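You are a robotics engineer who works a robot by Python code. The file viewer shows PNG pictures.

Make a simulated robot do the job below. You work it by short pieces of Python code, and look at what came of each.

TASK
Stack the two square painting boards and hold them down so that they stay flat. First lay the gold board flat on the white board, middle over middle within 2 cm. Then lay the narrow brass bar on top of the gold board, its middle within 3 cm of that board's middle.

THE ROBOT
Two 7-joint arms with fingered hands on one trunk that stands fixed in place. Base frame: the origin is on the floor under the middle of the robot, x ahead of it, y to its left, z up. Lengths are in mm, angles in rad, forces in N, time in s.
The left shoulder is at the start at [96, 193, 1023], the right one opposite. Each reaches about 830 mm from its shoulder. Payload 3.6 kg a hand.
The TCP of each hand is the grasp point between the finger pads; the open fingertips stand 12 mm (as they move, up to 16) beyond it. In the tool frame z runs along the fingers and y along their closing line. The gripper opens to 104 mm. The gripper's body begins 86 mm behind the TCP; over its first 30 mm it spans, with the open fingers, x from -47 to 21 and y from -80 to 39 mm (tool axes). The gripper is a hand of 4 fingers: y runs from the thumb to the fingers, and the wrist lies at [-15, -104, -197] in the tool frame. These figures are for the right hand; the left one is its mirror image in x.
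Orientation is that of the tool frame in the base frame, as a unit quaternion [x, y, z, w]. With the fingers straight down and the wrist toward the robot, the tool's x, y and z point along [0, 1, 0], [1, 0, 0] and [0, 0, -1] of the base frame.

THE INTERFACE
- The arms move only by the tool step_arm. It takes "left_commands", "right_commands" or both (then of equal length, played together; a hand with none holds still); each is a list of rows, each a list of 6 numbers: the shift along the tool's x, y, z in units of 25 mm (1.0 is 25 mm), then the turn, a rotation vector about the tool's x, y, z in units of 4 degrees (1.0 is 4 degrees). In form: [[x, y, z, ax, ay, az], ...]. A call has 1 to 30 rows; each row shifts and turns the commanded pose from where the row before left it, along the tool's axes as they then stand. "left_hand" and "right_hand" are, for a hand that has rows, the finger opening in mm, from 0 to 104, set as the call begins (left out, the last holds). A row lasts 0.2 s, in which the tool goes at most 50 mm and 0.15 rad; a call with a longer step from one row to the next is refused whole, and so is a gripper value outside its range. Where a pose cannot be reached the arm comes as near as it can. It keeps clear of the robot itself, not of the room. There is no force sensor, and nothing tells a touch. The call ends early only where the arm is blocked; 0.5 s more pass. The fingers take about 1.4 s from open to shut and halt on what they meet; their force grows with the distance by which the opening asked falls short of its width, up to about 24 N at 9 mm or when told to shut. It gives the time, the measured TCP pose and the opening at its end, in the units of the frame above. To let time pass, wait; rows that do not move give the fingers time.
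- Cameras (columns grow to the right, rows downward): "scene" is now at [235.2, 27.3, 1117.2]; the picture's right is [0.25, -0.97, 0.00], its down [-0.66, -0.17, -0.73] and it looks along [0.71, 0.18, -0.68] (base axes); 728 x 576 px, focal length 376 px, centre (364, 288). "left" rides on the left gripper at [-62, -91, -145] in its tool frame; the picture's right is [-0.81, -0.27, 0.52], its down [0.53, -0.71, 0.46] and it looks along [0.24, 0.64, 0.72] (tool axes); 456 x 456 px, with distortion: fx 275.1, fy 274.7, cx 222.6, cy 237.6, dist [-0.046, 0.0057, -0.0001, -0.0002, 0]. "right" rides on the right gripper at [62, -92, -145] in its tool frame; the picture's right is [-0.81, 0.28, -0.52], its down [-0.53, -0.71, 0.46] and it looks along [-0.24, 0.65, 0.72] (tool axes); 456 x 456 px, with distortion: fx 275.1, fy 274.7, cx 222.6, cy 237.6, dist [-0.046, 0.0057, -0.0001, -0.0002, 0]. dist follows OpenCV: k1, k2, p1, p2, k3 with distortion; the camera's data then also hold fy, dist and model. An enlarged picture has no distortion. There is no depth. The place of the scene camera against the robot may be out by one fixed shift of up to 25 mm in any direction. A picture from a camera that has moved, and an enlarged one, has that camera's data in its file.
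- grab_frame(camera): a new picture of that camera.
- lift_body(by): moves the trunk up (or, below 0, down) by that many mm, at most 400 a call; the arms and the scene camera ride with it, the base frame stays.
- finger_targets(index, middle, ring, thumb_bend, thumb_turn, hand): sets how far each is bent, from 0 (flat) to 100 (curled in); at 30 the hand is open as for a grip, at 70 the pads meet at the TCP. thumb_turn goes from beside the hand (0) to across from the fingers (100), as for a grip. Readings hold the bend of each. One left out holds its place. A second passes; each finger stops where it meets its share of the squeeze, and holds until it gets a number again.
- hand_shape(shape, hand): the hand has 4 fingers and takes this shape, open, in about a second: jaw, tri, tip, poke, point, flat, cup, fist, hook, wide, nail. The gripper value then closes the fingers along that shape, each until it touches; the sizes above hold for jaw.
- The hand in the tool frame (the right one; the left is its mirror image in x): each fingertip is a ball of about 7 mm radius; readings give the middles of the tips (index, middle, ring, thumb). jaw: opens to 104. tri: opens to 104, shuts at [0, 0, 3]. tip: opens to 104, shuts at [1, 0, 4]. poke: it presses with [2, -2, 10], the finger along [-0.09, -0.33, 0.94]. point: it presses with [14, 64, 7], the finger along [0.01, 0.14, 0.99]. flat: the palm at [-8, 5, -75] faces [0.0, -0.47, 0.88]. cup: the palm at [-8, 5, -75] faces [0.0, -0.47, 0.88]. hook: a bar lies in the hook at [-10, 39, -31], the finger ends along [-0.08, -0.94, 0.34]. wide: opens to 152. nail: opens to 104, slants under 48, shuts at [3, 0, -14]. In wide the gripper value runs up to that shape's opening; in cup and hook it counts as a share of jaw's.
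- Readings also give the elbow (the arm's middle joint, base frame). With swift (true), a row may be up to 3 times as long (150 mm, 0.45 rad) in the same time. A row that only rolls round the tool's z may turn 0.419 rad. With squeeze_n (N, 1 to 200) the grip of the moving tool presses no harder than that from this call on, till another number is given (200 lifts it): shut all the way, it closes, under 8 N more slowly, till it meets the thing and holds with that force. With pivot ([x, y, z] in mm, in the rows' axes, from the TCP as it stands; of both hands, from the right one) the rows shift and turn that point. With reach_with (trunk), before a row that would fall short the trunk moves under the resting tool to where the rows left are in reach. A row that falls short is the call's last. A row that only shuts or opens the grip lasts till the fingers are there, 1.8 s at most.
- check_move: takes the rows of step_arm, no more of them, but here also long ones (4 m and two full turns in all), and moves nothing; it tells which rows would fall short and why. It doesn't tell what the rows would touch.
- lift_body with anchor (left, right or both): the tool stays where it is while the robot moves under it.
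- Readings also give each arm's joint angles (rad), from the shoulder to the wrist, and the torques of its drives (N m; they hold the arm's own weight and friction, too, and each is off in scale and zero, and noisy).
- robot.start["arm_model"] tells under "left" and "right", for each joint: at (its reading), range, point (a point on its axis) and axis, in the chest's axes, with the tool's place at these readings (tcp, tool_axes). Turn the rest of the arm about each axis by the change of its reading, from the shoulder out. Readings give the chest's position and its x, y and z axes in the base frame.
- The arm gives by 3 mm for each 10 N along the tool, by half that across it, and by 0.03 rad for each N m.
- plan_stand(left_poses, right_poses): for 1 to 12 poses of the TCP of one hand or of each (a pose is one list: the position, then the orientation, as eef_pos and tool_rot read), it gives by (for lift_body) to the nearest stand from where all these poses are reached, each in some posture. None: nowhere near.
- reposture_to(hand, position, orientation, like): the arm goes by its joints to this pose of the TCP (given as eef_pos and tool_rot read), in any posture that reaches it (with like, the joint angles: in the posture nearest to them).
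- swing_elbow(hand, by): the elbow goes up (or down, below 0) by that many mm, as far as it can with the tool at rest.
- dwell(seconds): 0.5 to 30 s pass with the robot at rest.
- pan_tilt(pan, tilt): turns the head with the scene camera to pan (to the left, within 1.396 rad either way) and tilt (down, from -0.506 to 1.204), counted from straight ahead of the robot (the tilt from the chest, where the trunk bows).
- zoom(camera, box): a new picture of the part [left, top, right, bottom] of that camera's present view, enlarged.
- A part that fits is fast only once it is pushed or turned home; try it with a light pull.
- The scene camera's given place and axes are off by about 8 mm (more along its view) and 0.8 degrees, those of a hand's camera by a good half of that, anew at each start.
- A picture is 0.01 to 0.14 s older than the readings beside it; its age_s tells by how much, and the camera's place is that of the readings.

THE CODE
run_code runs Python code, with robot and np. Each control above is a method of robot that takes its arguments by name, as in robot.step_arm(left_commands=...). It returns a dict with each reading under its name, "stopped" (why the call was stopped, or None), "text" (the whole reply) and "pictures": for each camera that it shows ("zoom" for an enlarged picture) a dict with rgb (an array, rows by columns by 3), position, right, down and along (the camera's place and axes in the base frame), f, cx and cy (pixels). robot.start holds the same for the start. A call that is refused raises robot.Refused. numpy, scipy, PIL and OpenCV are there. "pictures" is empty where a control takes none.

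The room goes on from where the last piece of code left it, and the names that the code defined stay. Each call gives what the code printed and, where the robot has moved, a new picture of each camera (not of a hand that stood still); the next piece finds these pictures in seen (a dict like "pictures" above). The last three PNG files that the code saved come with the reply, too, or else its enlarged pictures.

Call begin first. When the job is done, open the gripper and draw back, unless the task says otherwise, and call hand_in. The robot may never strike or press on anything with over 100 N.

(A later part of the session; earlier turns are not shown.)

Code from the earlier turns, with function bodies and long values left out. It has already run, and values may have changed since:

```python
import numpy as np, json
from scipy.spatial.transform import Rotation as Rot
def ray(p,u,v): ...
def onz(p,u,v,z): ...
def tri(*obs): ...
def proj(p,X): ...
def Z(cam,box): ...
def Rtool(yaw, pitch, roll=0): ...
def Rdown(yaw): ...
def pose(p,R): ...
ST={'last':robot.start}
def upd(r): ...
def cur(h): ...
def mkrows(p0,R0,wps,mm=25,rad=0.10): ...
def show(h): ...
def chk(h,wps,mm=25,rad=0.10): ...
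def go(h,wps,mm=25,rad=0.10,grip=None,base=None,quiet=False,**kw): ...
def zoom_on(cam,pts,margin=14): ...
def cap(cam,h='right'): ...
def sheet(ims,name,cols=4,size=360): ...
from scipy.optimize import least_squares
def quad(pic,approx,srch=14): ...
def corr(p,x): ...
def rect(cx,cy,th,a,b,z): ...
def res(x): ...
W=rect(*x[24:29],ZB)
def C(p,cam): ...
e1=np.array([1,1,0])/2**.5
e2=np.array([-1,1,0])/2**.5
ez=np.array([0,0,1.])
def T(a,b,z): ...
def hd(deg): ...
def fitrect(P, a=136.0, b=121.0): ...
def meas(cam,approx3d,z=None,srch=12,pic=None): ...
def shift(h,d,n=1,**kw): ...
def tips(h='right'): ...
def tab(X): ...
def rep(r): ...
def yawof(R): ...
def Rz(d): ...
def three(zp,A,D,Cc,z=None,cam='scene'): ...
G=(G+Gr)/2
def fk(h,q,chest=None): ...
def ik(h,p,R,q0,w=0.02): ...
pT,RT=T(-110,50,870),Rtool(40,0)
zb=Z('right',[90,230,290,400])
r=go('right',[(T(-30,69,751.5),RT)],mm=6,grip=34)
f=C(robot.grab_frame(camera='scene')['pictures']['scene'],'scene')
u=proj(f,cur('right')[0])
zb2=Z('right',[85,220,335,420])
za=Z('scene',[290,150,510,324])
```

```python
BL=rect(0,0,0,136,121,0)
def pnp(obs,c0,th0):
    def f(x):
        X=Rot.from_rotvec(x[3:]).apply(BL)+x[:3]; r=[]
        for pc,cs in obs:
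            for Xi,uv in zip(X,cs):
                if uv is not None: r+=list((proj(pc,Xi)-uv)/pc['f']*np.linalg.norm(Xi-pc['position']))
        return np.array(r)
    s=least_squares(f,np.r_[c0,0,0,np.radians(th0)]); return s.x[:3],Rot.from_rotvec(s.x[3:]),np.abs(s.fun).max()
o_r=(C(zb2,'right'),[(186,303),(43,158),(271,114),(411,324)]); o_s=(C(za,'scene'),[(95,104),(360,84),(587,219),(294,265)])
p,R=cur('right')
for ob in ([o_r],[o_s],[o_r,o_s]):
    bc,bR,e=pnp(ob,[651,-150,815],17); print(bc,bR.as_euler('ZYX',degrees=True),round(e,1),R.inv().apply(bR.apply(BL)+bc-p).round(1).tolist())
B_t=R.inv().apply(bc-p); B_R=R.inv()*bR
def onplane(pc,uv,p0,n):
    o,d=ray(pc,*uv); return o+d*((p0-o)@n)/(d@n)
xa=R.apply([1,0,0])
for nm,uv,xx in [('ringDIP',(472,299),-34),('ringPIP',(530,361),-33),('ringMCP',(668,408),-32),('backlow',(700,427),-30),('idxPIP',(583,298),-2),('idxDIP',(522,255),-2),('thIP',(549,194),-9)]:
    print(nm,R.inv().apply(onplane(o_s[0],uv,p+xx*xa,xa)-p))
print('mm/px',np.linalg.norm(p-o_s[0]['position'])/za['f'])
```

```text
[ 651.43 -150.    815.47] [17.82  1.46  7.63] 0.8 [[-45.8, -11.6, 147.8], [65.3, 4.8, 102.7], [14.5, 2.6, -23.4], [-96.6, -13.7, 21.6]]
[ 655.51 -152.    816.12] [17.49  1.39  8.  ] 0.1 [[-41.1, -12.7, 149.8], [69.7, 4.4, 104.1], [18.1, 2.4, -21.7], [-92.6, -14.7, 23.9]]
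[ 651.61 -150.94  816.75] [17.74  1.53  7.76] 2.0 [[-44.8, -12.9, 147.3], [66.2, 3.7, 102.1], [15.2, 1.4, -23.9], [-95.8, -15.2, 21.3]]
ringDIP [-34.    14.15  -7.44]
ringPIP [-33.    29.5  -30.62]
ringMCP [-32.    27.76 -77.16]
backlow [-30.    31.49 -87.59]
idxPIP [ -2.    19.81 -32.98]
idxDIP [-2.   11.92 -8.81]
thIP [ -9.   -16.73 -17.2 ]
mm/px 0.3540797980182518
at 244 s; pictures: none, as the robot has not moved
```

```python
bc,bR,e=pnp([o_r],[651,-150,815],17); p,R=cur('right'); B_t=R.inv().apply(bc-p); B_R=R.inv()*bR
ZTAB=749.5; TH=2.5; ZW=ZTAB+TH
wc=W.mean(0); wth=49.0
OUT=np.array([[-27,29.5,-30.6,8],[-11,33,-33,8],[6,24,-33,8],[-27,14,-7.4,7],[-11,16,-8,7],[6,12,-8.8,7],[-27,4,0,8],[-11,5,4,8],[6,5,4,8],[-30,28,-80,11],[-11,28,-80,11],[-40,22,-90,11]])
def low(p,R): return min((p+R.apply(o[:3]))[2]-o[3] for o in OUT)
def hand_for(beta,dz=0,du=0):
    bR=Rz(wth)*Rot.from_rotvec([0,np.radians(beta),0])
    far=np.array([wc[0],wc[1],ZW+TH+dz])+(68+du)*hd(wth)
    bc=far-bR.apply([68,0,0]); R=bR*B_R.inv(); return bc-R.apply(B_t),R
for b in (14,16,18,20,22):
    pp,RR=hand_for(b); print(b,pp,round(low(pp,RR)-ZTAB,1),RR.as_matrix()[:,2],RR.as_matrix()[:,0])
ph,Rh=hand_for(19,dz=55)
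wps=[(p+[0,10,35],R),(np.array([560,-20,860]),Rot.from_rotvec((Rh*R.inv()).as_rotvec()*0.6)*R),(ph,Rh)]
chk('right',wps+[hand_for(19)],mm=40,rad=.15)
```

```text
14 [556.91 145.32 783.34] 2.1 [ 0.3   0.92 -0.26] [ 0.95 -0.3   0.04]
16 [557.62 146.13 787.38] 7.6 [ 0.3   0.91 -0.29] [ 0.95 -0.3   0.02]
18 [558.42 147.05 791.38] 13.1 [ 0.29  0.9  -0.32] [ 0.95 -0.3   0.01]
20 [559.31 148.07 795.33] 18.6 [ 0.28  0.89 -0.35] [ 0.95 -0.3  -0.  ]
22 [560.29 149.2  799.23] 24.0 [ 0.27  0.88 -0.38] [ 0.95 -0.3  -0.02]
13 every row is in reach
right fingertips at the last pose, as now bent (base frame): [[563.0, 149.0, 789.0], [547.0, 153.0, 790.0], [530.0, 156.0, 792.0], [559.0, 152.0, 801.0]]
at 246 s; pictures: scene
```

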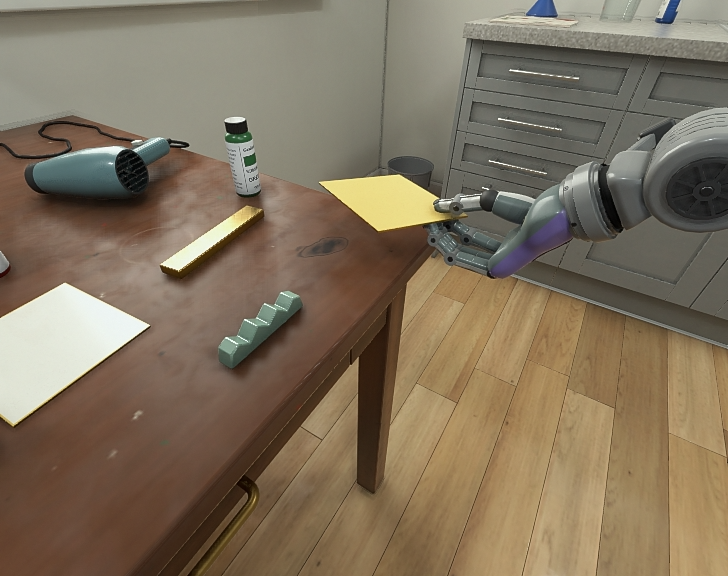

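```python
ph,Rh=hand_for(17,dz=55)
wps=[(p+[0,10,35],R),(np.array([560,-20,860]),Rot.from_rotvec((Rh*R.inv()).as_rotvec()*0.6)*R),(ph,Rh)]
r=go('right',wps,mm=12,rad=0.04); rep(r)
r=upd(robot.pan_tilt(pan=0.5,tilt=0.68))
```

```text
right t 256.2 p [555.9 148.1 846.7] y [-0.07 -0.29 -0.95] z [ 0.3   0.91 -0.3 ] grip 0.0 stopped None
   q [2.14, 0.29, -1.159, 1.763, -1.768, 1.347, 0.143] elbow [421.4, -256.8, 896.9] tq [14.89, -1.31, 7.65, 1.17, -0.38, -0.85, -0.01]
[555.9, 148.1, 846.7] w 0.0 tipz [842.92 840.67 840.42 852.93] [[10.2, 3.3, 2.9], [-10.8, 4.9, 3.7], [-26.8, 6.0, -0.2], [0.3, -7.5, 3.1]] [14.89, -1.31, 7.65, 1.17, -0.38, -0.85, -0.01] None
at 258 s; pictures: scene, right
```

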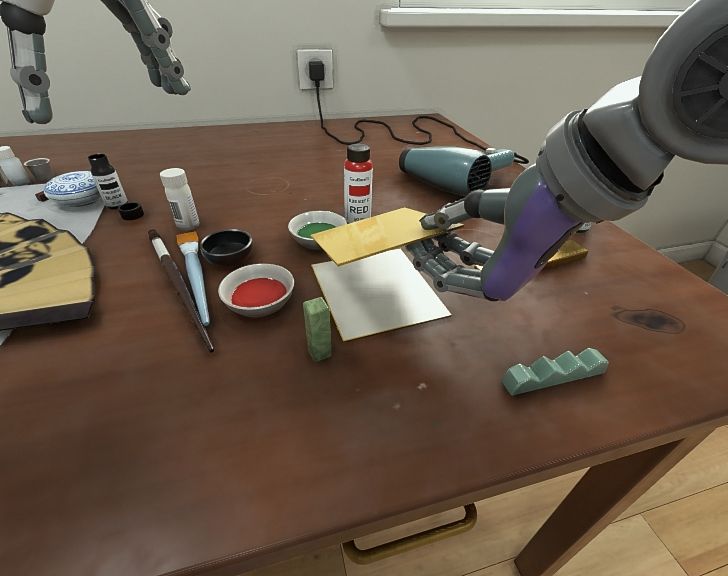

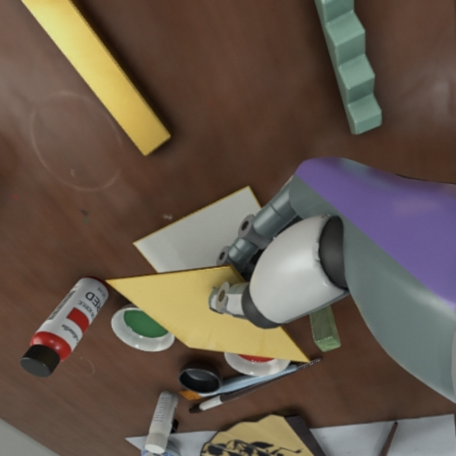

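```python
r=upd(robot.hand_shape(shape='poke',hand='left')); print(r['left_fingertips'])
r=go('left',[([540,330,930],Rdown(-60))],mm=20,rad=0.08)
zb=Z('right',[85,170,335,420])
za=Z('scene',[290,180,490,350])
```

```text
[[-1.9, 5.0, 3.9], [9.5, -2.8, -45.0], [24.5, -7.2, -49.9], [-10.7, 1.3, -39.0]]
left t 265.2 p [541.1 331.3 929.7] y [ 0.5  -0.87 -0.  ] z [ 0.  0. -1.] grip 0.0 stopped None
   q [0.237, 2.082, 0.654, 1.449, 2.496, -1.295, -0.894] elbow [219.9, 455.2, 1070.5] tq [11.23, 10.07, 7.34, -3.0, 0.6, 0.35, 0.06]
at 265 s; pictures: scene, left, 291_zoom.png, 292_zoom.png
```

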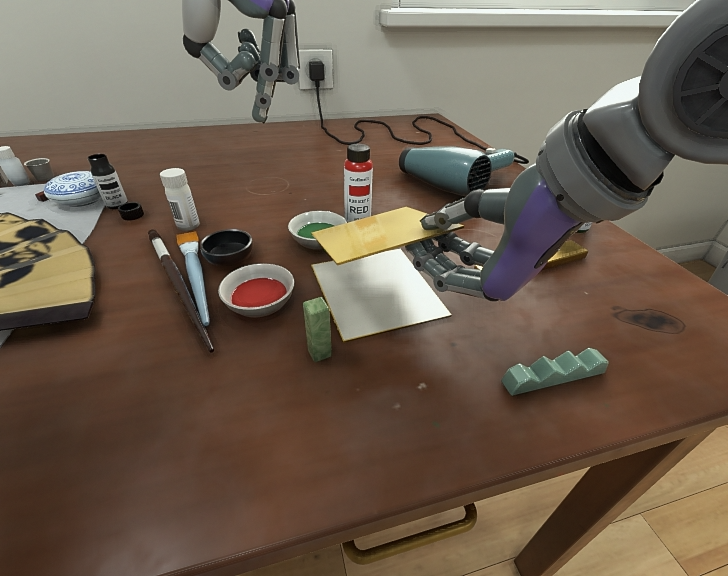

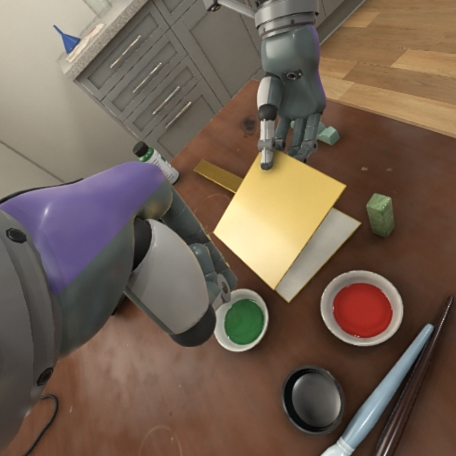

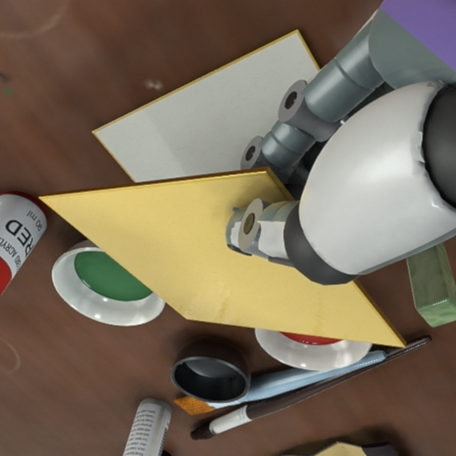

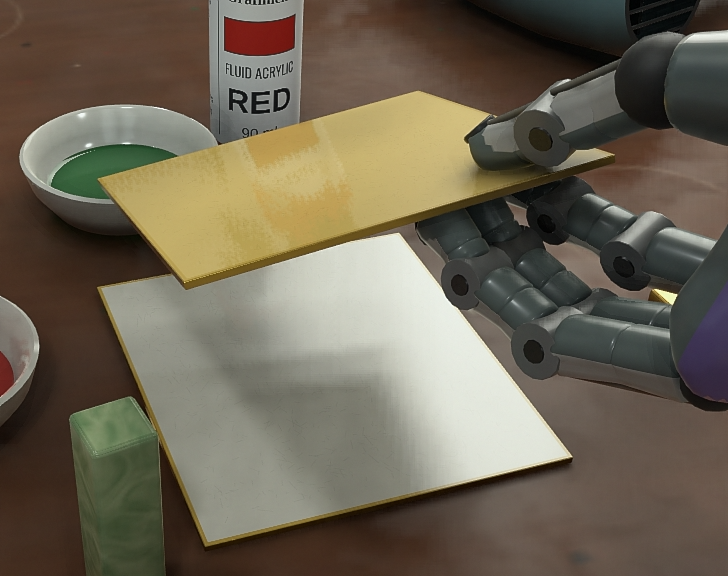

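```python
zl=Z('left',[205,135,385,315])
rc,scn=C(zb,'right'),C(za,'scene')
o_r=(rc,[(187,319),(39,197),(267,171),(405,347)]); o_s=(scn,[(99,179),(418,91),(614,155),(185,284)])
p,R=cur('right')
for ob in ([o_r],[o_s],[o_r,o_s]):
    bc,bR,e=pnp(ob,[560,207,830],49); print(bc,bR.as_euler('ZYX',degrees=True),round(e,1),R.inv().apply(bR.apply(BL)+bc-p).round(1).tolist())
Wn=rect(wc[0],wc[1],np.radians(wth),136,121,ZW); print(Wn)
print('white right',onz(rc,92,131,ZW),onz(rc,298,29,ZW))
print('white scene',[onz(scn,*uv,ZW) for uv in [(97,287),(400,233),(572,458),(204,545)]])
print('white tri',tri((rc,92,131),(scn,400,233)),tri((rc,298,29),(scn,572,458)))
```

```text
[562.8  209.64 824.28] [46.56 18.64 -7.68] 0.2 [[-40.5, 5.7, 151.4], [70.1, 7.8, 102.5], [15.3, -0.2, -21.7], [-95.3, -2.3, 27.2]]
[561.53 209.12 825.64] [46.73 18.76 -7.71] 0.2 [[-41.8, 4.8, 150.1], [69.0, 6.8, 101.5], [14.5, -1.5, -22.9], [-96.2, -3.4, 25.7]]
[562.85 209.62 824.58] [46.65 18.7  -7.73] 0.5 [[-40.6, 5.5, 151.3], [70.1, 7.5, 102.5], [15.5, -0.6, -21.8], [-95.2, -2.6, 27.0]]
[[558.76 297.72 752.  ]
 [650.08 218.34 752.  ]
 [560.86 115.7  752.  ]
 [469.54 195.08 752.  ]]
white right [650.61 216.21 752.  ] [562.06 114.87 752.  ]
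white scene [array([556.53, 297.06, 752.  ]), array([647.06, 217.09, 752.  ]), array([557.87, 115.36, 752.  ]), array([467.84, 195.16, 752.  ])]
white tri (array([651.59, 218.93, 748.82]), [0.0, 0.0]) (array([561.73, 116.16, 748.54]), [0.0, 0.0])
at 265 s; pictures: 294_zoom.png
```

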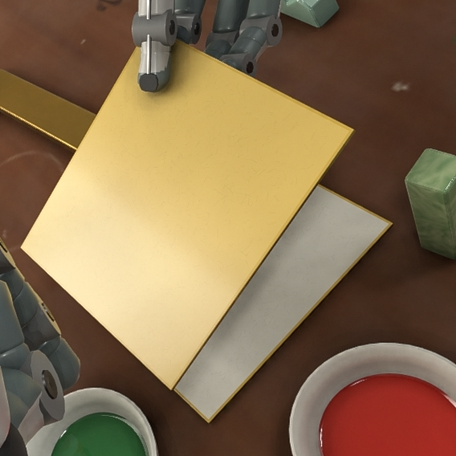

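```python
B_t=R.inv().apply(bc-p); B_R=R.inv()*bR
ZTAB=749.0; ZW=ZTAB+TH
for b in (15,17,19):
    pp,RR=hand_for(b); print(b,pp,round(low(pp,RR)-ZTAB,1),RR.as_matrix()[:,2],RR.as_matrix()[:,0])
r=go('right',[hand_for(18,dz=40),hand_for(18,dz=14)],mm=5,rad=0.03); rep(r)
zb=Z('right',[85,190,335,400])
za=Z('scene',[290,210,490,360])
zl=Z('left',[205,140,385,320])
```

```text
15 [555.23 144.21 785.48] 3.1 [ 0.28  0.94 -0.19] [ 0.95 -0.3  -0.07]
17 [556.   145.09 789.58] 8.7 [ 0.28  0.93 -0.22] [ 0.95 -0.3  -0.08]
19 [556.86 146.08 793.64] 14.2 [ 0.27  0.93 -0.25] [ 0.95 -0.3  -0.09]
right t 267.9 p [556.1 145.5 804. ] y [-0.16 -0.2  -0.97] z [ 0.27  0.93 -0.24] grip 0.0 stopped None
   q [2.026, 0.342, -1.169, 1.765, -1.744, 1.23, 0.103] elbow [413.9, -271.2, 860.5] tq [15.09, -0.55, 7.6, 2.23, -0.28, -0.93, -0.02]
[556.1, 145.5, 804.0] w 0.0 tipz [798.73 798.77 802.46 810.47] [[7.3, 3.9, 3.4], [-10.4, 5.7, 2.9], [-26.6, 4.2, -0.1], [0.3, -7.5, 3.1]] [15.09, -0.55, 7.6, 2.23, -0.28, -0.93, -0.02] None
at 268 s; pictures: scene, right, 296_zoom.png, 297_zoom.png, 298_zoom.png
```

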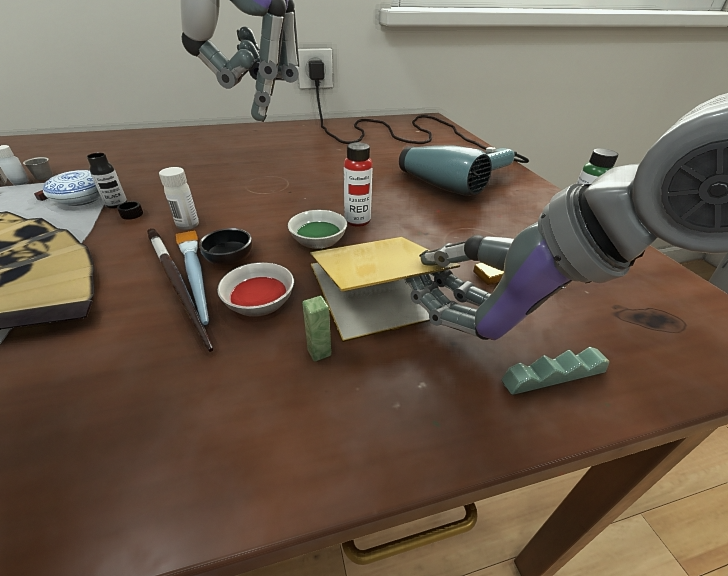

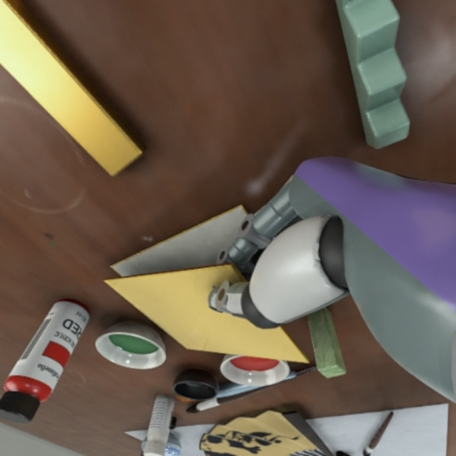

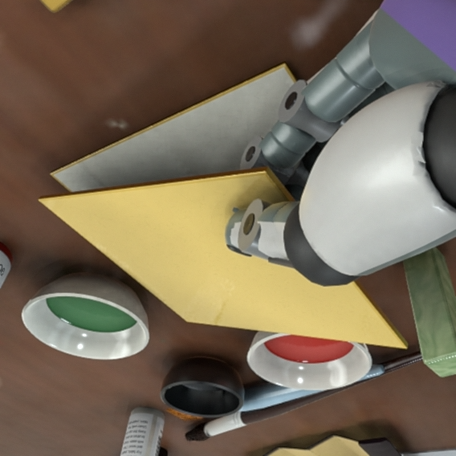

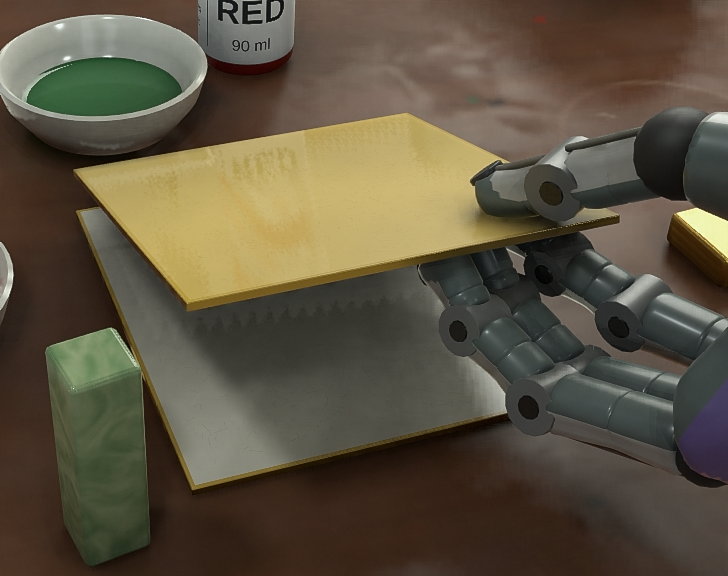

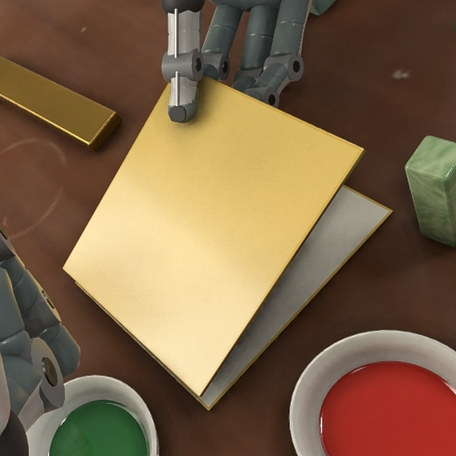

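```python
rc,scn,lc=C(zb,'right'),C(za,'scene'),C(zl,'left')
o_r=(rc,[(187,321),(39,199),(267,171),(407,348)]); o_s=(scn,[(73,169),(408,113),(620,216),(187,303)]); o_l=(lc,[(200,394),(63,268),None,(364,149)])
def wf(X): X=np.array(X)-[wc[0],wc[1],ZW]; return np.array([X@hd(wth),X@hd(wth+90),X@ez]).T
p,R=cur('right')
for ob in ([o_r],[o_s],[o_r,o_s]):
    bc,bR,e=pnp(ob,[560,207,790],49); print(bR.as_euler('ZYX',degrees=True),round(e,1),wf(bR.apply(BL)+bc).round(1).tolist())
print('white r',wf([onz(rc,50,174,ZW),onz(rc,286,63,ZW)]),'s',wf([onz(scn,75,211,ZW),onz(scn,192,488,ZW)]),'l',wf([onz(lc,209,410,ZW),onz(lc,392,211,ZW)]))
print('A gold',wf(tri((scn,73,169),(lc,200,394))[0]),'A white',wf(tri((scn,75,211),(lc,209,410))[0]))
print('B gold',wf(tri((rc,39,199),(lc,63,268))[0]),'B white',wf(tri((rc,50,174),(lc,75,283))[0]))
```

```text
[49.35 18.12  0.43] 0.1 [[64.2, 61.4, 17.6], [64.6, -59.6, 16.7], [-64.6, -60.4, 59.0], [-65.1, 60.6, 59.9]]
[49.49 18.23  0.63] 0.2 [[63.8, 61.7, 19.0], [64.4, -59.3, 17.7], [-64.7, -60.4, 60.3], [-65.4, 60.6, 61.5]]
[49.45 18.19  0.49] 0.6 [[64.2, 61.3, 18.0], [64.8, -59.7, 17.0], [-64.4, -60.7, 59.5], [-65.0, 60.3, 60.5]]
white r [[ 65.66 -60.17   0.  ]
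 [-70.39 -60.33   0.  ]] s [[ 66.76  61.87   0.  ]
 [-68.58  61.34   0.  ]] l [[ 66.1   59.83   0.  ]
 [-68.58  59.61   0.  ]]
A gold [62.73 61.29 20.14] A white [65.93 61.25  1.04]
B gold [ 64.14 -59.95  17.41] B white [ 66.37 -59.97  -0.46]
at 268 s; pictures: none, as the robot has not moved
```

```python
rep(shift('right',-17*ez+1.5*hd(wth),n=8))
p,R=cur('right'); print('knuckle gap',low(p,R)-ZTAB)
zb=Z('right',[85,190,335,400])
za=Z('scene',[290,220,490,370])
zl=Z('left',[205,140,385,320])
```

```text
[558.7, 144.1, 787.3] w 0.0 tipz [782.04 782.05 785.71 791.94] [[7.3, 3.9, 3.4], [-10.4, 5.7, 2.9], [-26.6, 4.2, -0.1], [1.5, -6.0, 4.2]] [14.8, -0.87, 7.09, 2.74, -0.2, -0.78, -0.04] None
knuckle gap 7.412553428368142
at 270 s; pictures: scene, right, 301_zoom.png, 302_zoom.png, 303_zoom.png
```

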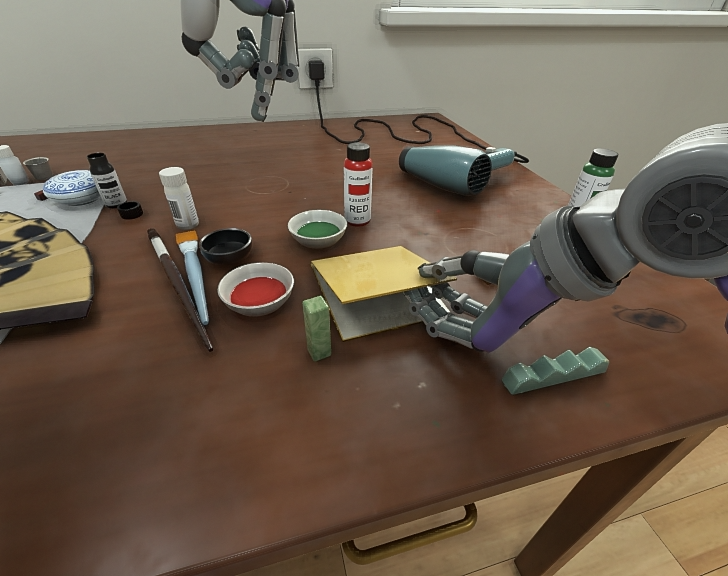

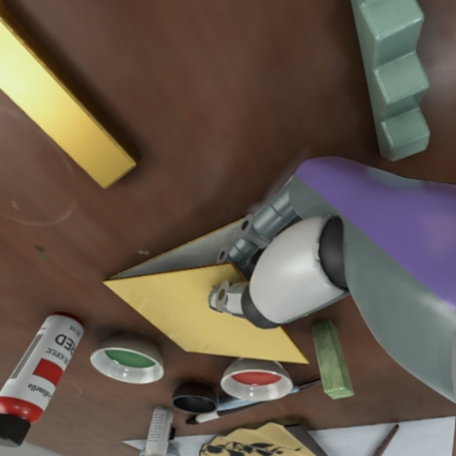

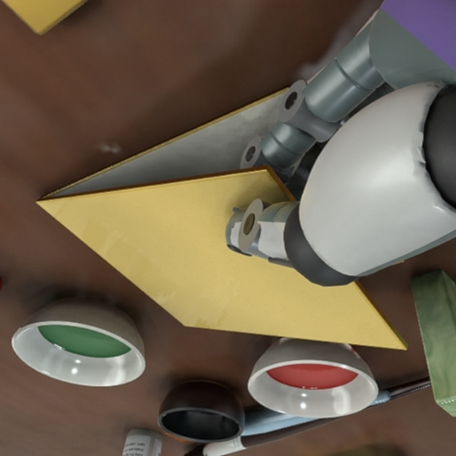

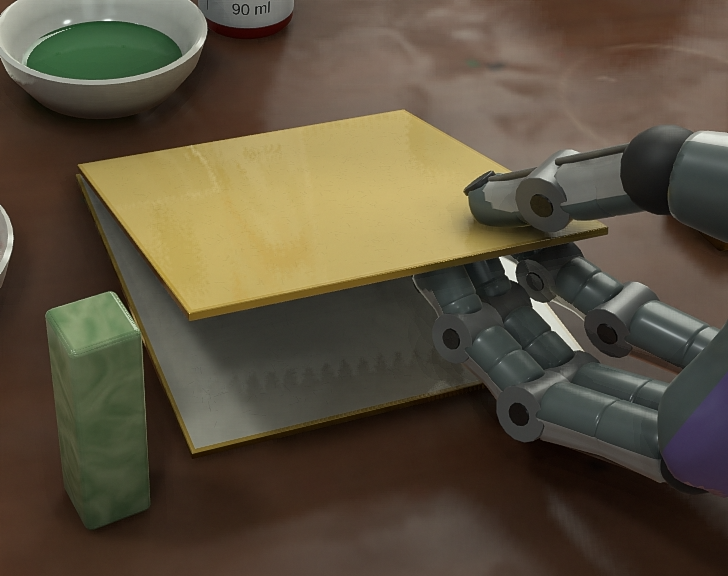

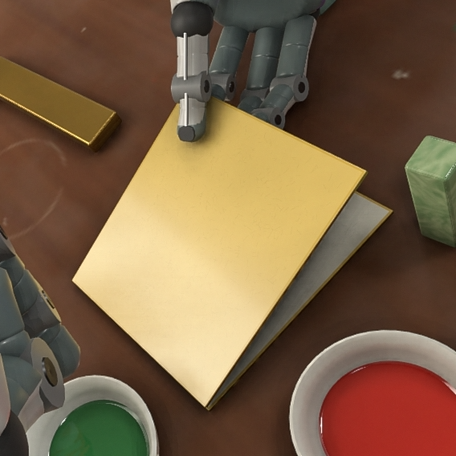

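```python
print(ST['last']['right_bend'])
r=upd(robot.finger_targets(thumb_bend=55,hand='right')); rep(r); print(r['right_bend'])
za=Z('scene',[290,220,490,370])
p,R=cur('right')
def pitched(p,R,deg,back,gap):
    R2=R*Rot.from_rotvec([-np.radians(deg),0,0])
    tp=np.array([-11,5,3.]); p2=p+R.apply(tp)-R2.apply(tp)-back*hd(wth)
    p2[2]+=ZW+gap-low(p2,R2); return p2,R2
for d in (0,7,14,21,26):
    p2,R2=pitched(p,R,d,d/3,3); print(d,p2,R2.as_matrix()[:,2],[round((p2+R2.apply(o[:3]))[2]-o[3]-ZW,1) for o in OUT])
```

```text
[71.0, 71.0, 71.0, 70.0, 100.0]
[558.7, 144.0, 787.2] w 17.2 tipz [782.17 781.95 785.61 813.06] [[7.4, 3.7, 3.2], [-10.4, 5.7, 2.9], [-26.6, 4.2, -0.1], [-0.7, -27.2, 2.0]] [14.89, -1.21, 7.39, 2.45, -0.12, -0.82, -0.04] None
[71.0, 71.0, 71.0, 58.0, 100.0]
0 [558.7  144.   785.39] [ 0.27  0.93 -0.24] [np.float64(7.3), np.float64(3.0), np.float64(10.1), np.float64(17.6), np.float64(14.4), np.float64(16.9), np.float64(24.5), np.float64(21.1), np.float64(19.5), np.float64(17.9), np.float64(16.2), np.float64(27.1)]
7 [557.39 142.89 780.35] [ 0.25  0.9  -0.36] [np.float64(6.9), np.float64(3.0), np.float64(9.8), np.float64(14.0), np.float64(10.9), np.float64(13.3), np.float64(19.6), np.float64(15.8), np.float64(14.2), np.float64(23.2), np.float64(21.5), np.float64(33.3)]
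14 [556.08 141.81 775.04] [ 0.22  0.85 -0.47] [np.float64(6.4), np.float64(3.0), np.float64(9.4), np.float64(10.2), np.float64(7.2), np.float64(9.6), np.float64(14.5), np.float64(10.3), np.float64(8.7), np.float64(28.1), np.float64(26.4), np.float64(39.0)]
21 [554.76 140.72 769.52] [ 0.2   0.8  -0.57] [np.float64(5.9), np.float64(3.0), np.float64(8.8), np.float64(6.3), np.float64(3.6), np.float64(5.7), np.float64(9.2), np.float64(4.7), np.float64(3.1), np.float64(32.7), np.float64(31.0), np.float64(44.2)]
26 [553.82 139.95 769.42] [ 0.17  0.75 -0.64] [np.float64(9.5), np.float64(6.9), np.float64(12.2), np.float64(7.5), np.float64(4.9), np.float64(6.9), np.float64(9.4), np.float64(4.6), np.float64(3.0), np.float64(39.6), np.float64(37.9), np.float64(51.5)]
at 271 s; pictures: scene, right, 306_zoom.png
```

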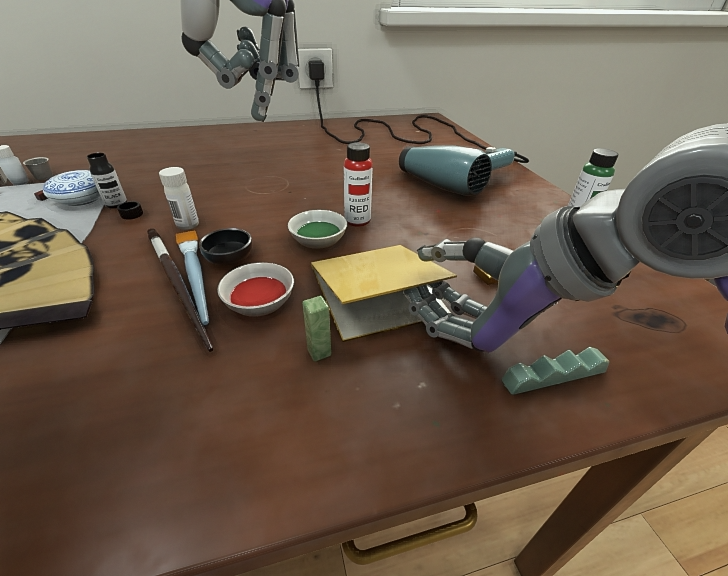

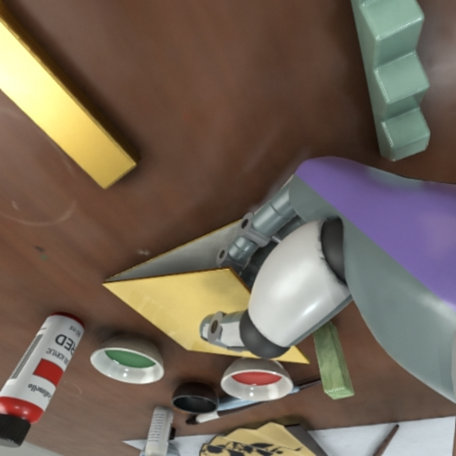

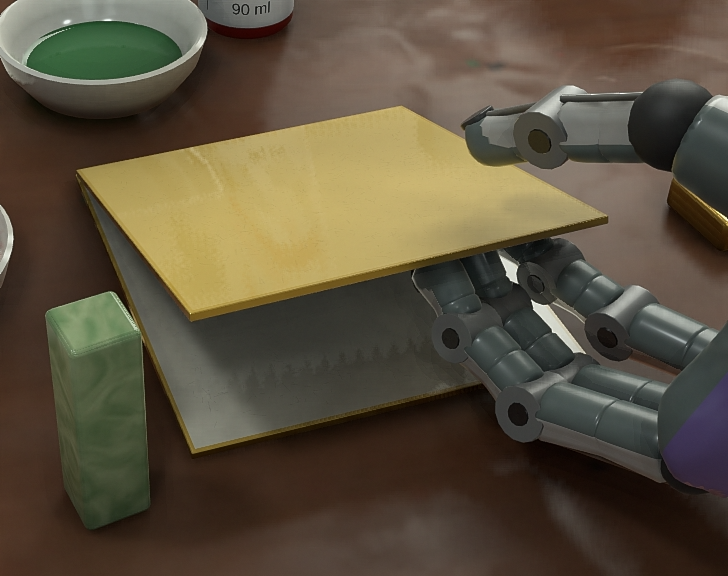

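```python
wps=[]
for d in (7,14,21):
    Rr=R*Rot.from_rotvec([0,0,np.radians(-3.5*d/21)])
    if abs(Rr.as_matrix()[2,0])>abs(R.as_matrix()[2,0]): Rr=R*Rot.from_rotvec([0,0,np.radians(3.5*d/21)])
    wps.append(pitched(p,Rr,d,d/3,4))
print(wps[-1][0],wps[-1][1].as_matrix()[:,0])
chk('right',wps+[(wps[-1][0]-50*hd(60),wps[-1][1])])
r=go('right',wps,mm=2,rad=0.025); rep(r)
print('gap',low(*cur('right'))-ZW)
zb=Z('right',[85,190,335,400])
za=Z('scene',[290,220,490,370])
zl=Z('left',[205,140,385,320])
```

```text
[554.72 140.74 771.24] [ 0.96 -0.29 -0.03]
8 every row is in reach
right fingertips at the last pose, as now bent (base frame): [[536.0, 98.0, 766.0], [519.0, 102.0, 766.0], [503.0, 105.0, 769.0], [535.0, 116.0, 793.0]]
right t 274.4 p [554.7 142.8 771.4] y [-0.19 -0.54 -0.82] z [ 0.21  0.79 -0.57] grip 17.2 stopped None
   q [2.169, 0.18, -1.288, 1.569, -1.689, 1.508, 0.077] elbow [429.6, -221.4, 899.2] tq [15.22, -0.87, 6.56, 1.31, -0.26, -0.23, 0.0]
[554.7, 142.8, 771.4] w 17.2 tipz [766.29 767.02 768.92 792.61] [[7.4, 3.7, 3.2], [-9.8, 3.8, 2.8], [-26.6, 4.2, -0.1], [-0.7, -27.2, 2.0]] [15.22, -0.87, 6.56, 1.31, -0.26, -0.23, 0.0] None
gap 3.9924560249646674
at 274 s; pictures: scene, right, 310_zoom.png, 311_zoom.png, 312_zoom.png
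```

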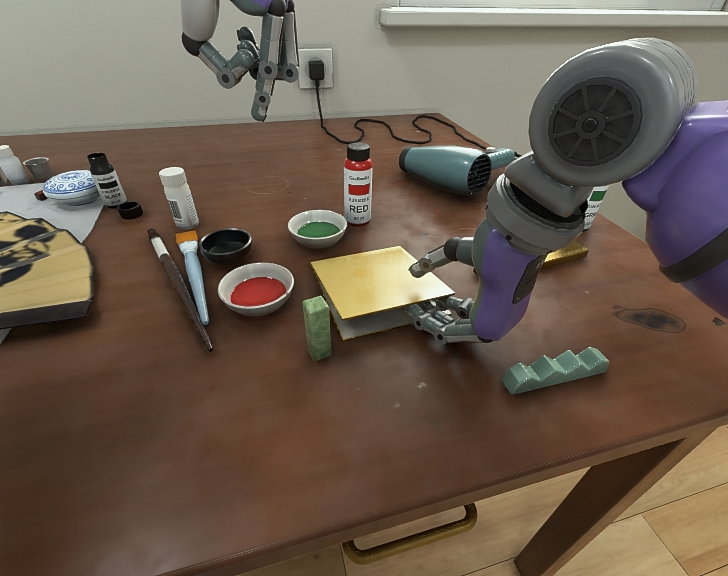

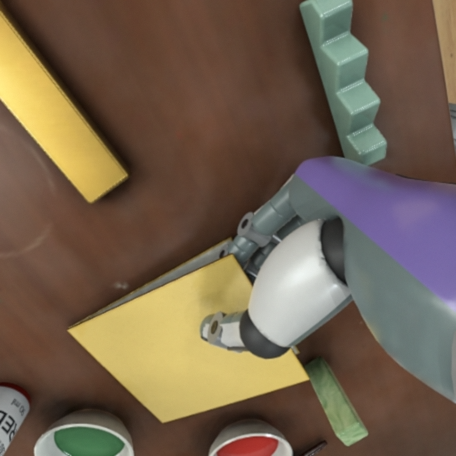

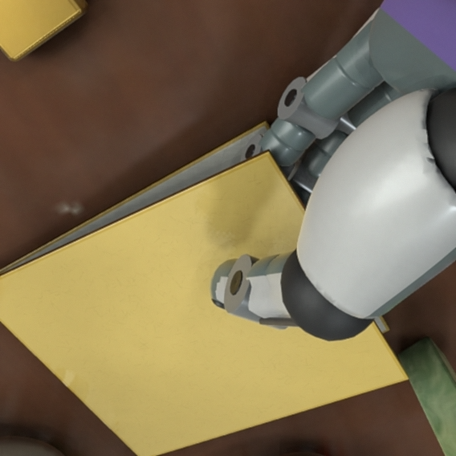

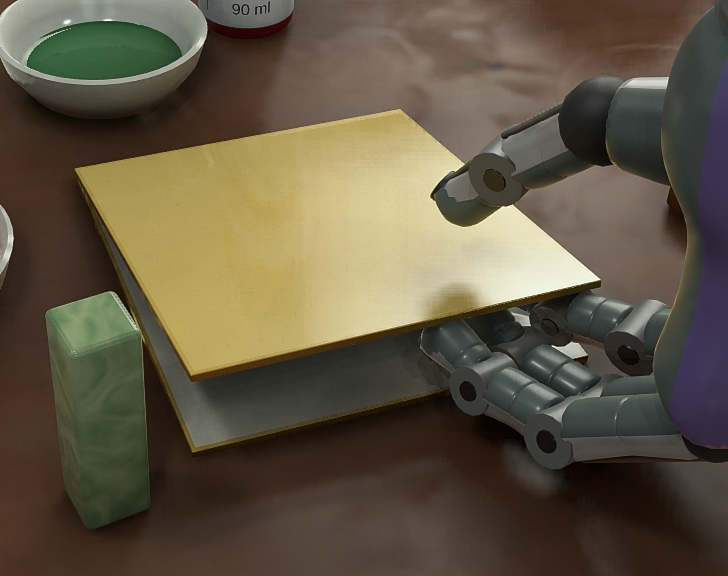

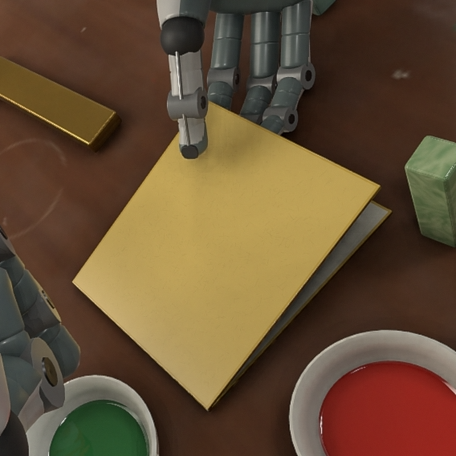

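```python
RL=Rdown(-60)
pl=wc+48*hd(wth)-RL.apply([-2,3,0]); pl[2]=782
chk('left',[(pl+90*ez,RL),(pl-15*ez,RL)])
r=go('left',[(pl+90*ez,RL),(pl,RL)],mm=15)
za=Z('scene',[290,190,490,350])
z0=cur('left')[0][2]; cmd=z0
r=shift('left',[0,0,-6],n=2); cmd-=6; print(round(cmd,1),r['left_eef_pos'],r['left_fingertips'][0],r['left_joint torques'])
for i in range(7):
    r=shift('left',[0,0,-1.5]); cmd-=1.5
    print(round(cmd,1),r['left_eef_pos'],r['left_fingertips'][0],r['left_joint torques'],r['stopped'])
    if r['left_eef_pos'][2]-cmd>1.8: break
za=Z('scene',[290,200,490,360])
```

```text
10 every row is in reach
left fingertips at the last pose, as now bent (base frame): [[589.0, 243.0, 764.0], [596.0, 253.0, 814.0], [608.0, 264.0, 822.0], [583.0, 245.0, 808.0]]
left t 277.6 p [589.8 245.7 782. ] y [ 0.5  -0.87 -0.  ] z [ 0.  0. -1.] grip 0.0 stopped None
   q [-0.154, 2.183, 0.721, 1.604, 2.436, -0.833, -0.86] elbow [281.0, 436.4, 1039.3] tq [14.6, 5.32, 6.91, -2.46, 0.33, 0.52, 0.04]
776.0 [589.8, 245.1, 776.2] [-1.8, 1.9, 3.2] [14.77, 6.21, 7.44, -2.46, 0.4, 0.56, 0.06]
774.5 [589.8, 245.3, 774.5] [-1.8, 1.9, 3.2] [15.35, 5.2, 6.85, -2.16, 0.34, 0.56, 0.07] None
773.0 [590.5, 244.9, 774.5] [-1.8, 1.9, 3.2] [14.11, 5.1, 7.06, -2.35, 0.34, 0.54, 0.03] None
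771.5 [589.6, 246.0, 771.8] [-1.8, 1.9, 3.2] [14.18, 5.34, 7.21, -2.37, 0.4, 0.5, -0.01] None
770.0 [589.4, 247.2, 771.1] [-1.8, 1.9, 3.2] [14.19, 5.22, 7.24, -2.33, 0.4, 0.54, 0.03] None
768.5 [589.5, 245.8, 770.2] [-2.1, -0.1, 2.7] [13.06, 5.07, 6.41, -1.96, 0.3, 0.26, -0.02] None
767.0 [590.0, 244.8, 770.6] [-2.9, -1.9, 1.9] [12.72, 6.18, 6.07, -2.34, 0.2, 0.27, -0.01] None
at 282 s; pictures: scene, left, 316_zoom.png, 324_zoom.png
```

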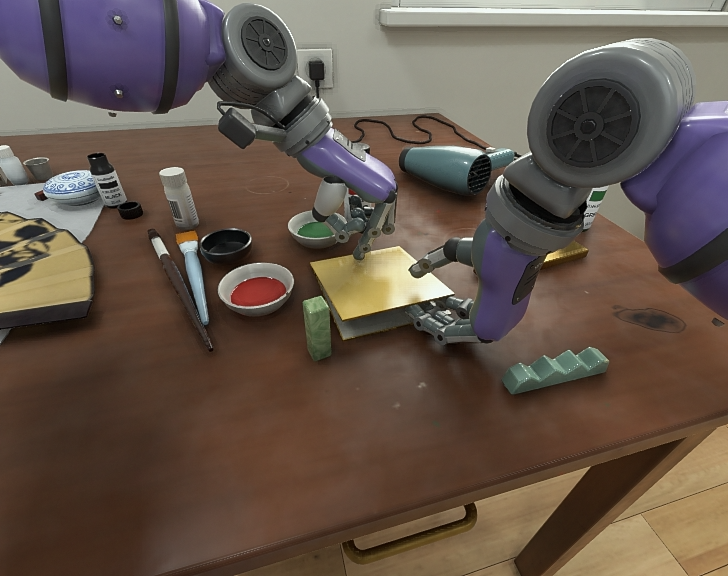

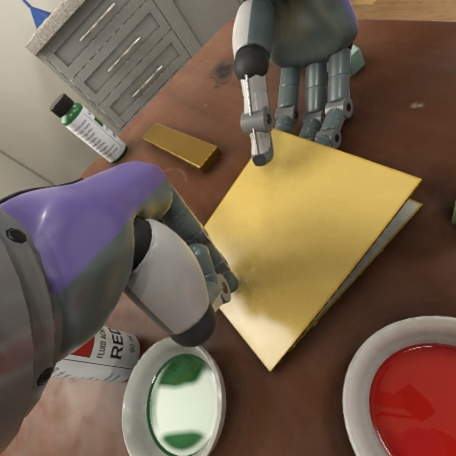

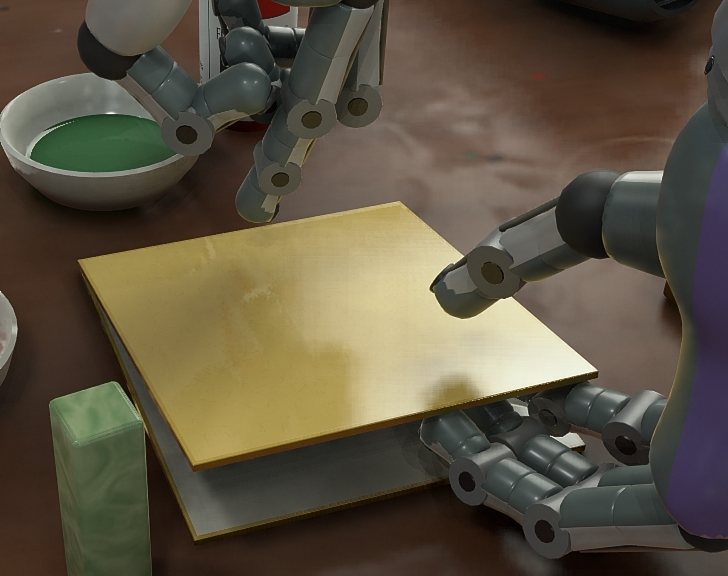

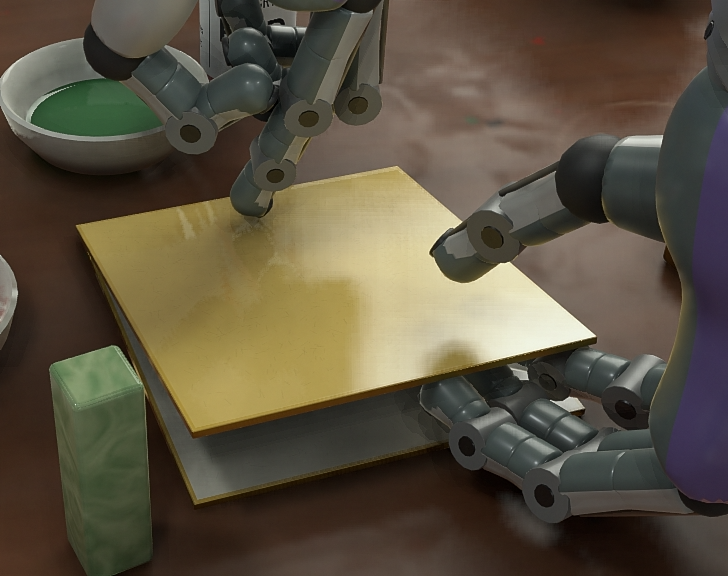

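```python
def rows_for(h,d,n):
    p,R=cur(h); return [[float(v) for v in R.inv().apply(np.array(d,float)/n)/25]+[0,0,0]]*n
def both(dr,dl,n):
    r=upd(robot.step_arm(right_commands=rows_for('right',dr,n),left_commands=rows_for('left',dl,n))); rep(r); print('left',r['left_eef_pos'],r['left_fingertips'][0],r['left_joint torques']); return r
both(-16*hd(60)-2*ez,-0.8*ez,8)
print('gap',low(*cur('right'))-ZW, wf(tips()))
za=Z('scene',[290,200,490,360])
zl=Z('left',[200,90,440,330])
```

```text
[545.4, 128.5, 769.0] w 17.7 tipz [762.85 764.29 766.47 790.19] [[6.7, 4.8, 3.5], [-10.5, 4.0, 3.1], [-26.6, 4.2, -0.1], [-0.7, -27.2, 2.0]] [15.0, -0.37, 7.29, 1.63, -0.18, -0.37, 0.01] None
left [589.2, 245.1, 767.1] [-2.9, -3.0, 2.0] [13.95, 5.62, 6.34, -2.27, 0.25, 0.31, 0.05]
gap 1.6397508693164582 [[-65.65 -46.3   11.35]
 [-72.67 -30.64  12.79]
 [-81.83 -17.19  14.97]
 [-52.85 -33.27  38.69]]
at 284 s; pictures: scene, right, 327_zoom.png, 328_zoom.png
```

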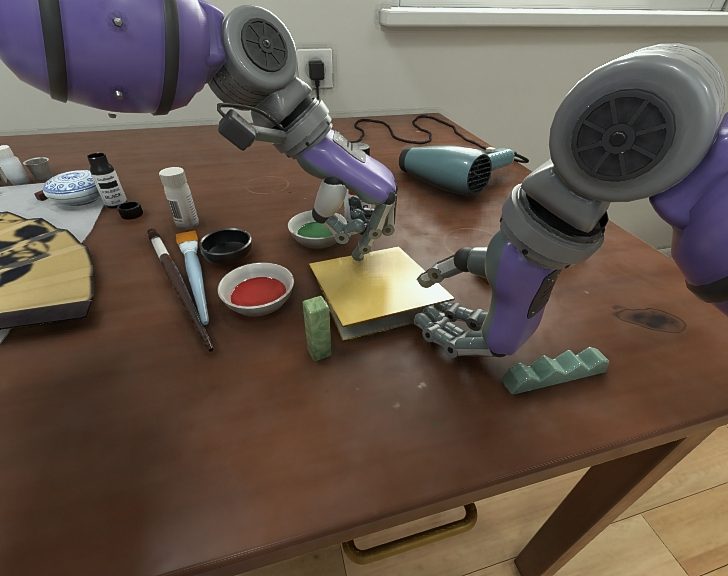

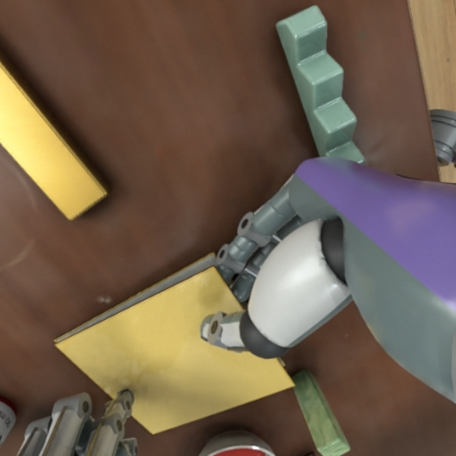

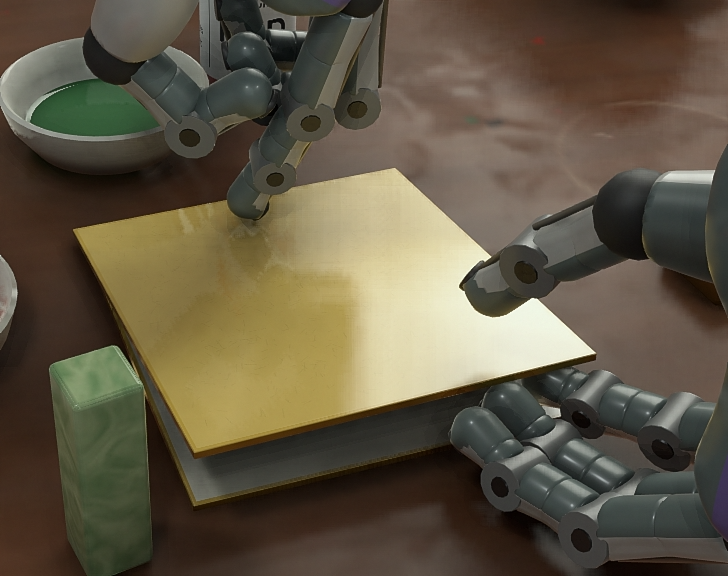

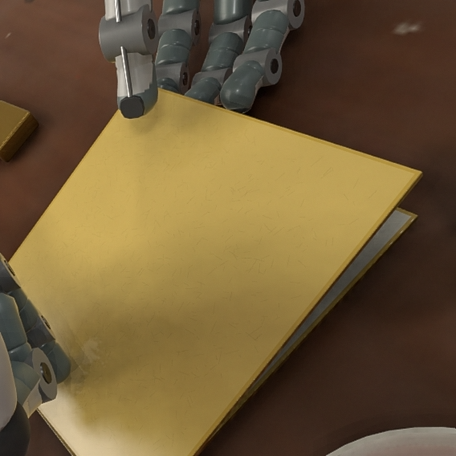

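```python
both(-3*hd(50)-2.5*ez,-0.4*ez,3)
both(-13*hd(50),-0.8*ez,10)
print('gap',low(*cur('right'))-ZW, wf(tips()))
za=Z('scene',[290,200,490,360])
zl=Z('left',[200,90,440,330])
```

```text
[544.2, 127.7, 768.6] w 17.7 tipz [762.47 766.33 765.97 789.75] [[6.7, 4.8, 3.5], [-9.5, 1.7, 2.0], [-26.6, 4.2, -0.1], [-0.7, -27.2, 2.0]] [13.22, -1.68, 5.18, 1.45, 0.26, 0.26, 0.03] None
left [588.9, 245.1, 766.8] [-3.7, -2.9, 0.4] [13.53, 5.37, 6.28, -2.08, 0.29, 0.33, 0.01]
[536.3, 117.8, 768.5] w 17.7 tipz [762.36 765.04 765.94 788.79] [[6.7, 4.8, 3.5], [-10.0, 2.5, 3.0], [-26.6, 4.2, -0.1], [0.1, -26.6, 2.6]] [13.97, -0.17, 6.24, 1.17, -0.03, 0.05, -0.01] None
left [589.6, 244.3, 765.9] [-3.3, -1.4, 3.2] [13.49, 5.06, 6.54, -2.12, 0.29, 0.38, 0.01]
gap 1.2403162158082068 [[-79.7  -46.46  10.86]
 [-85.81 -30.97  13.54]
 [-95.93 -17.37  14.44]
 [-66.42 -33.99  37.29]]
at 287 s; pictures: scene, right, 332_zoom.png, 333_zoom.png
```

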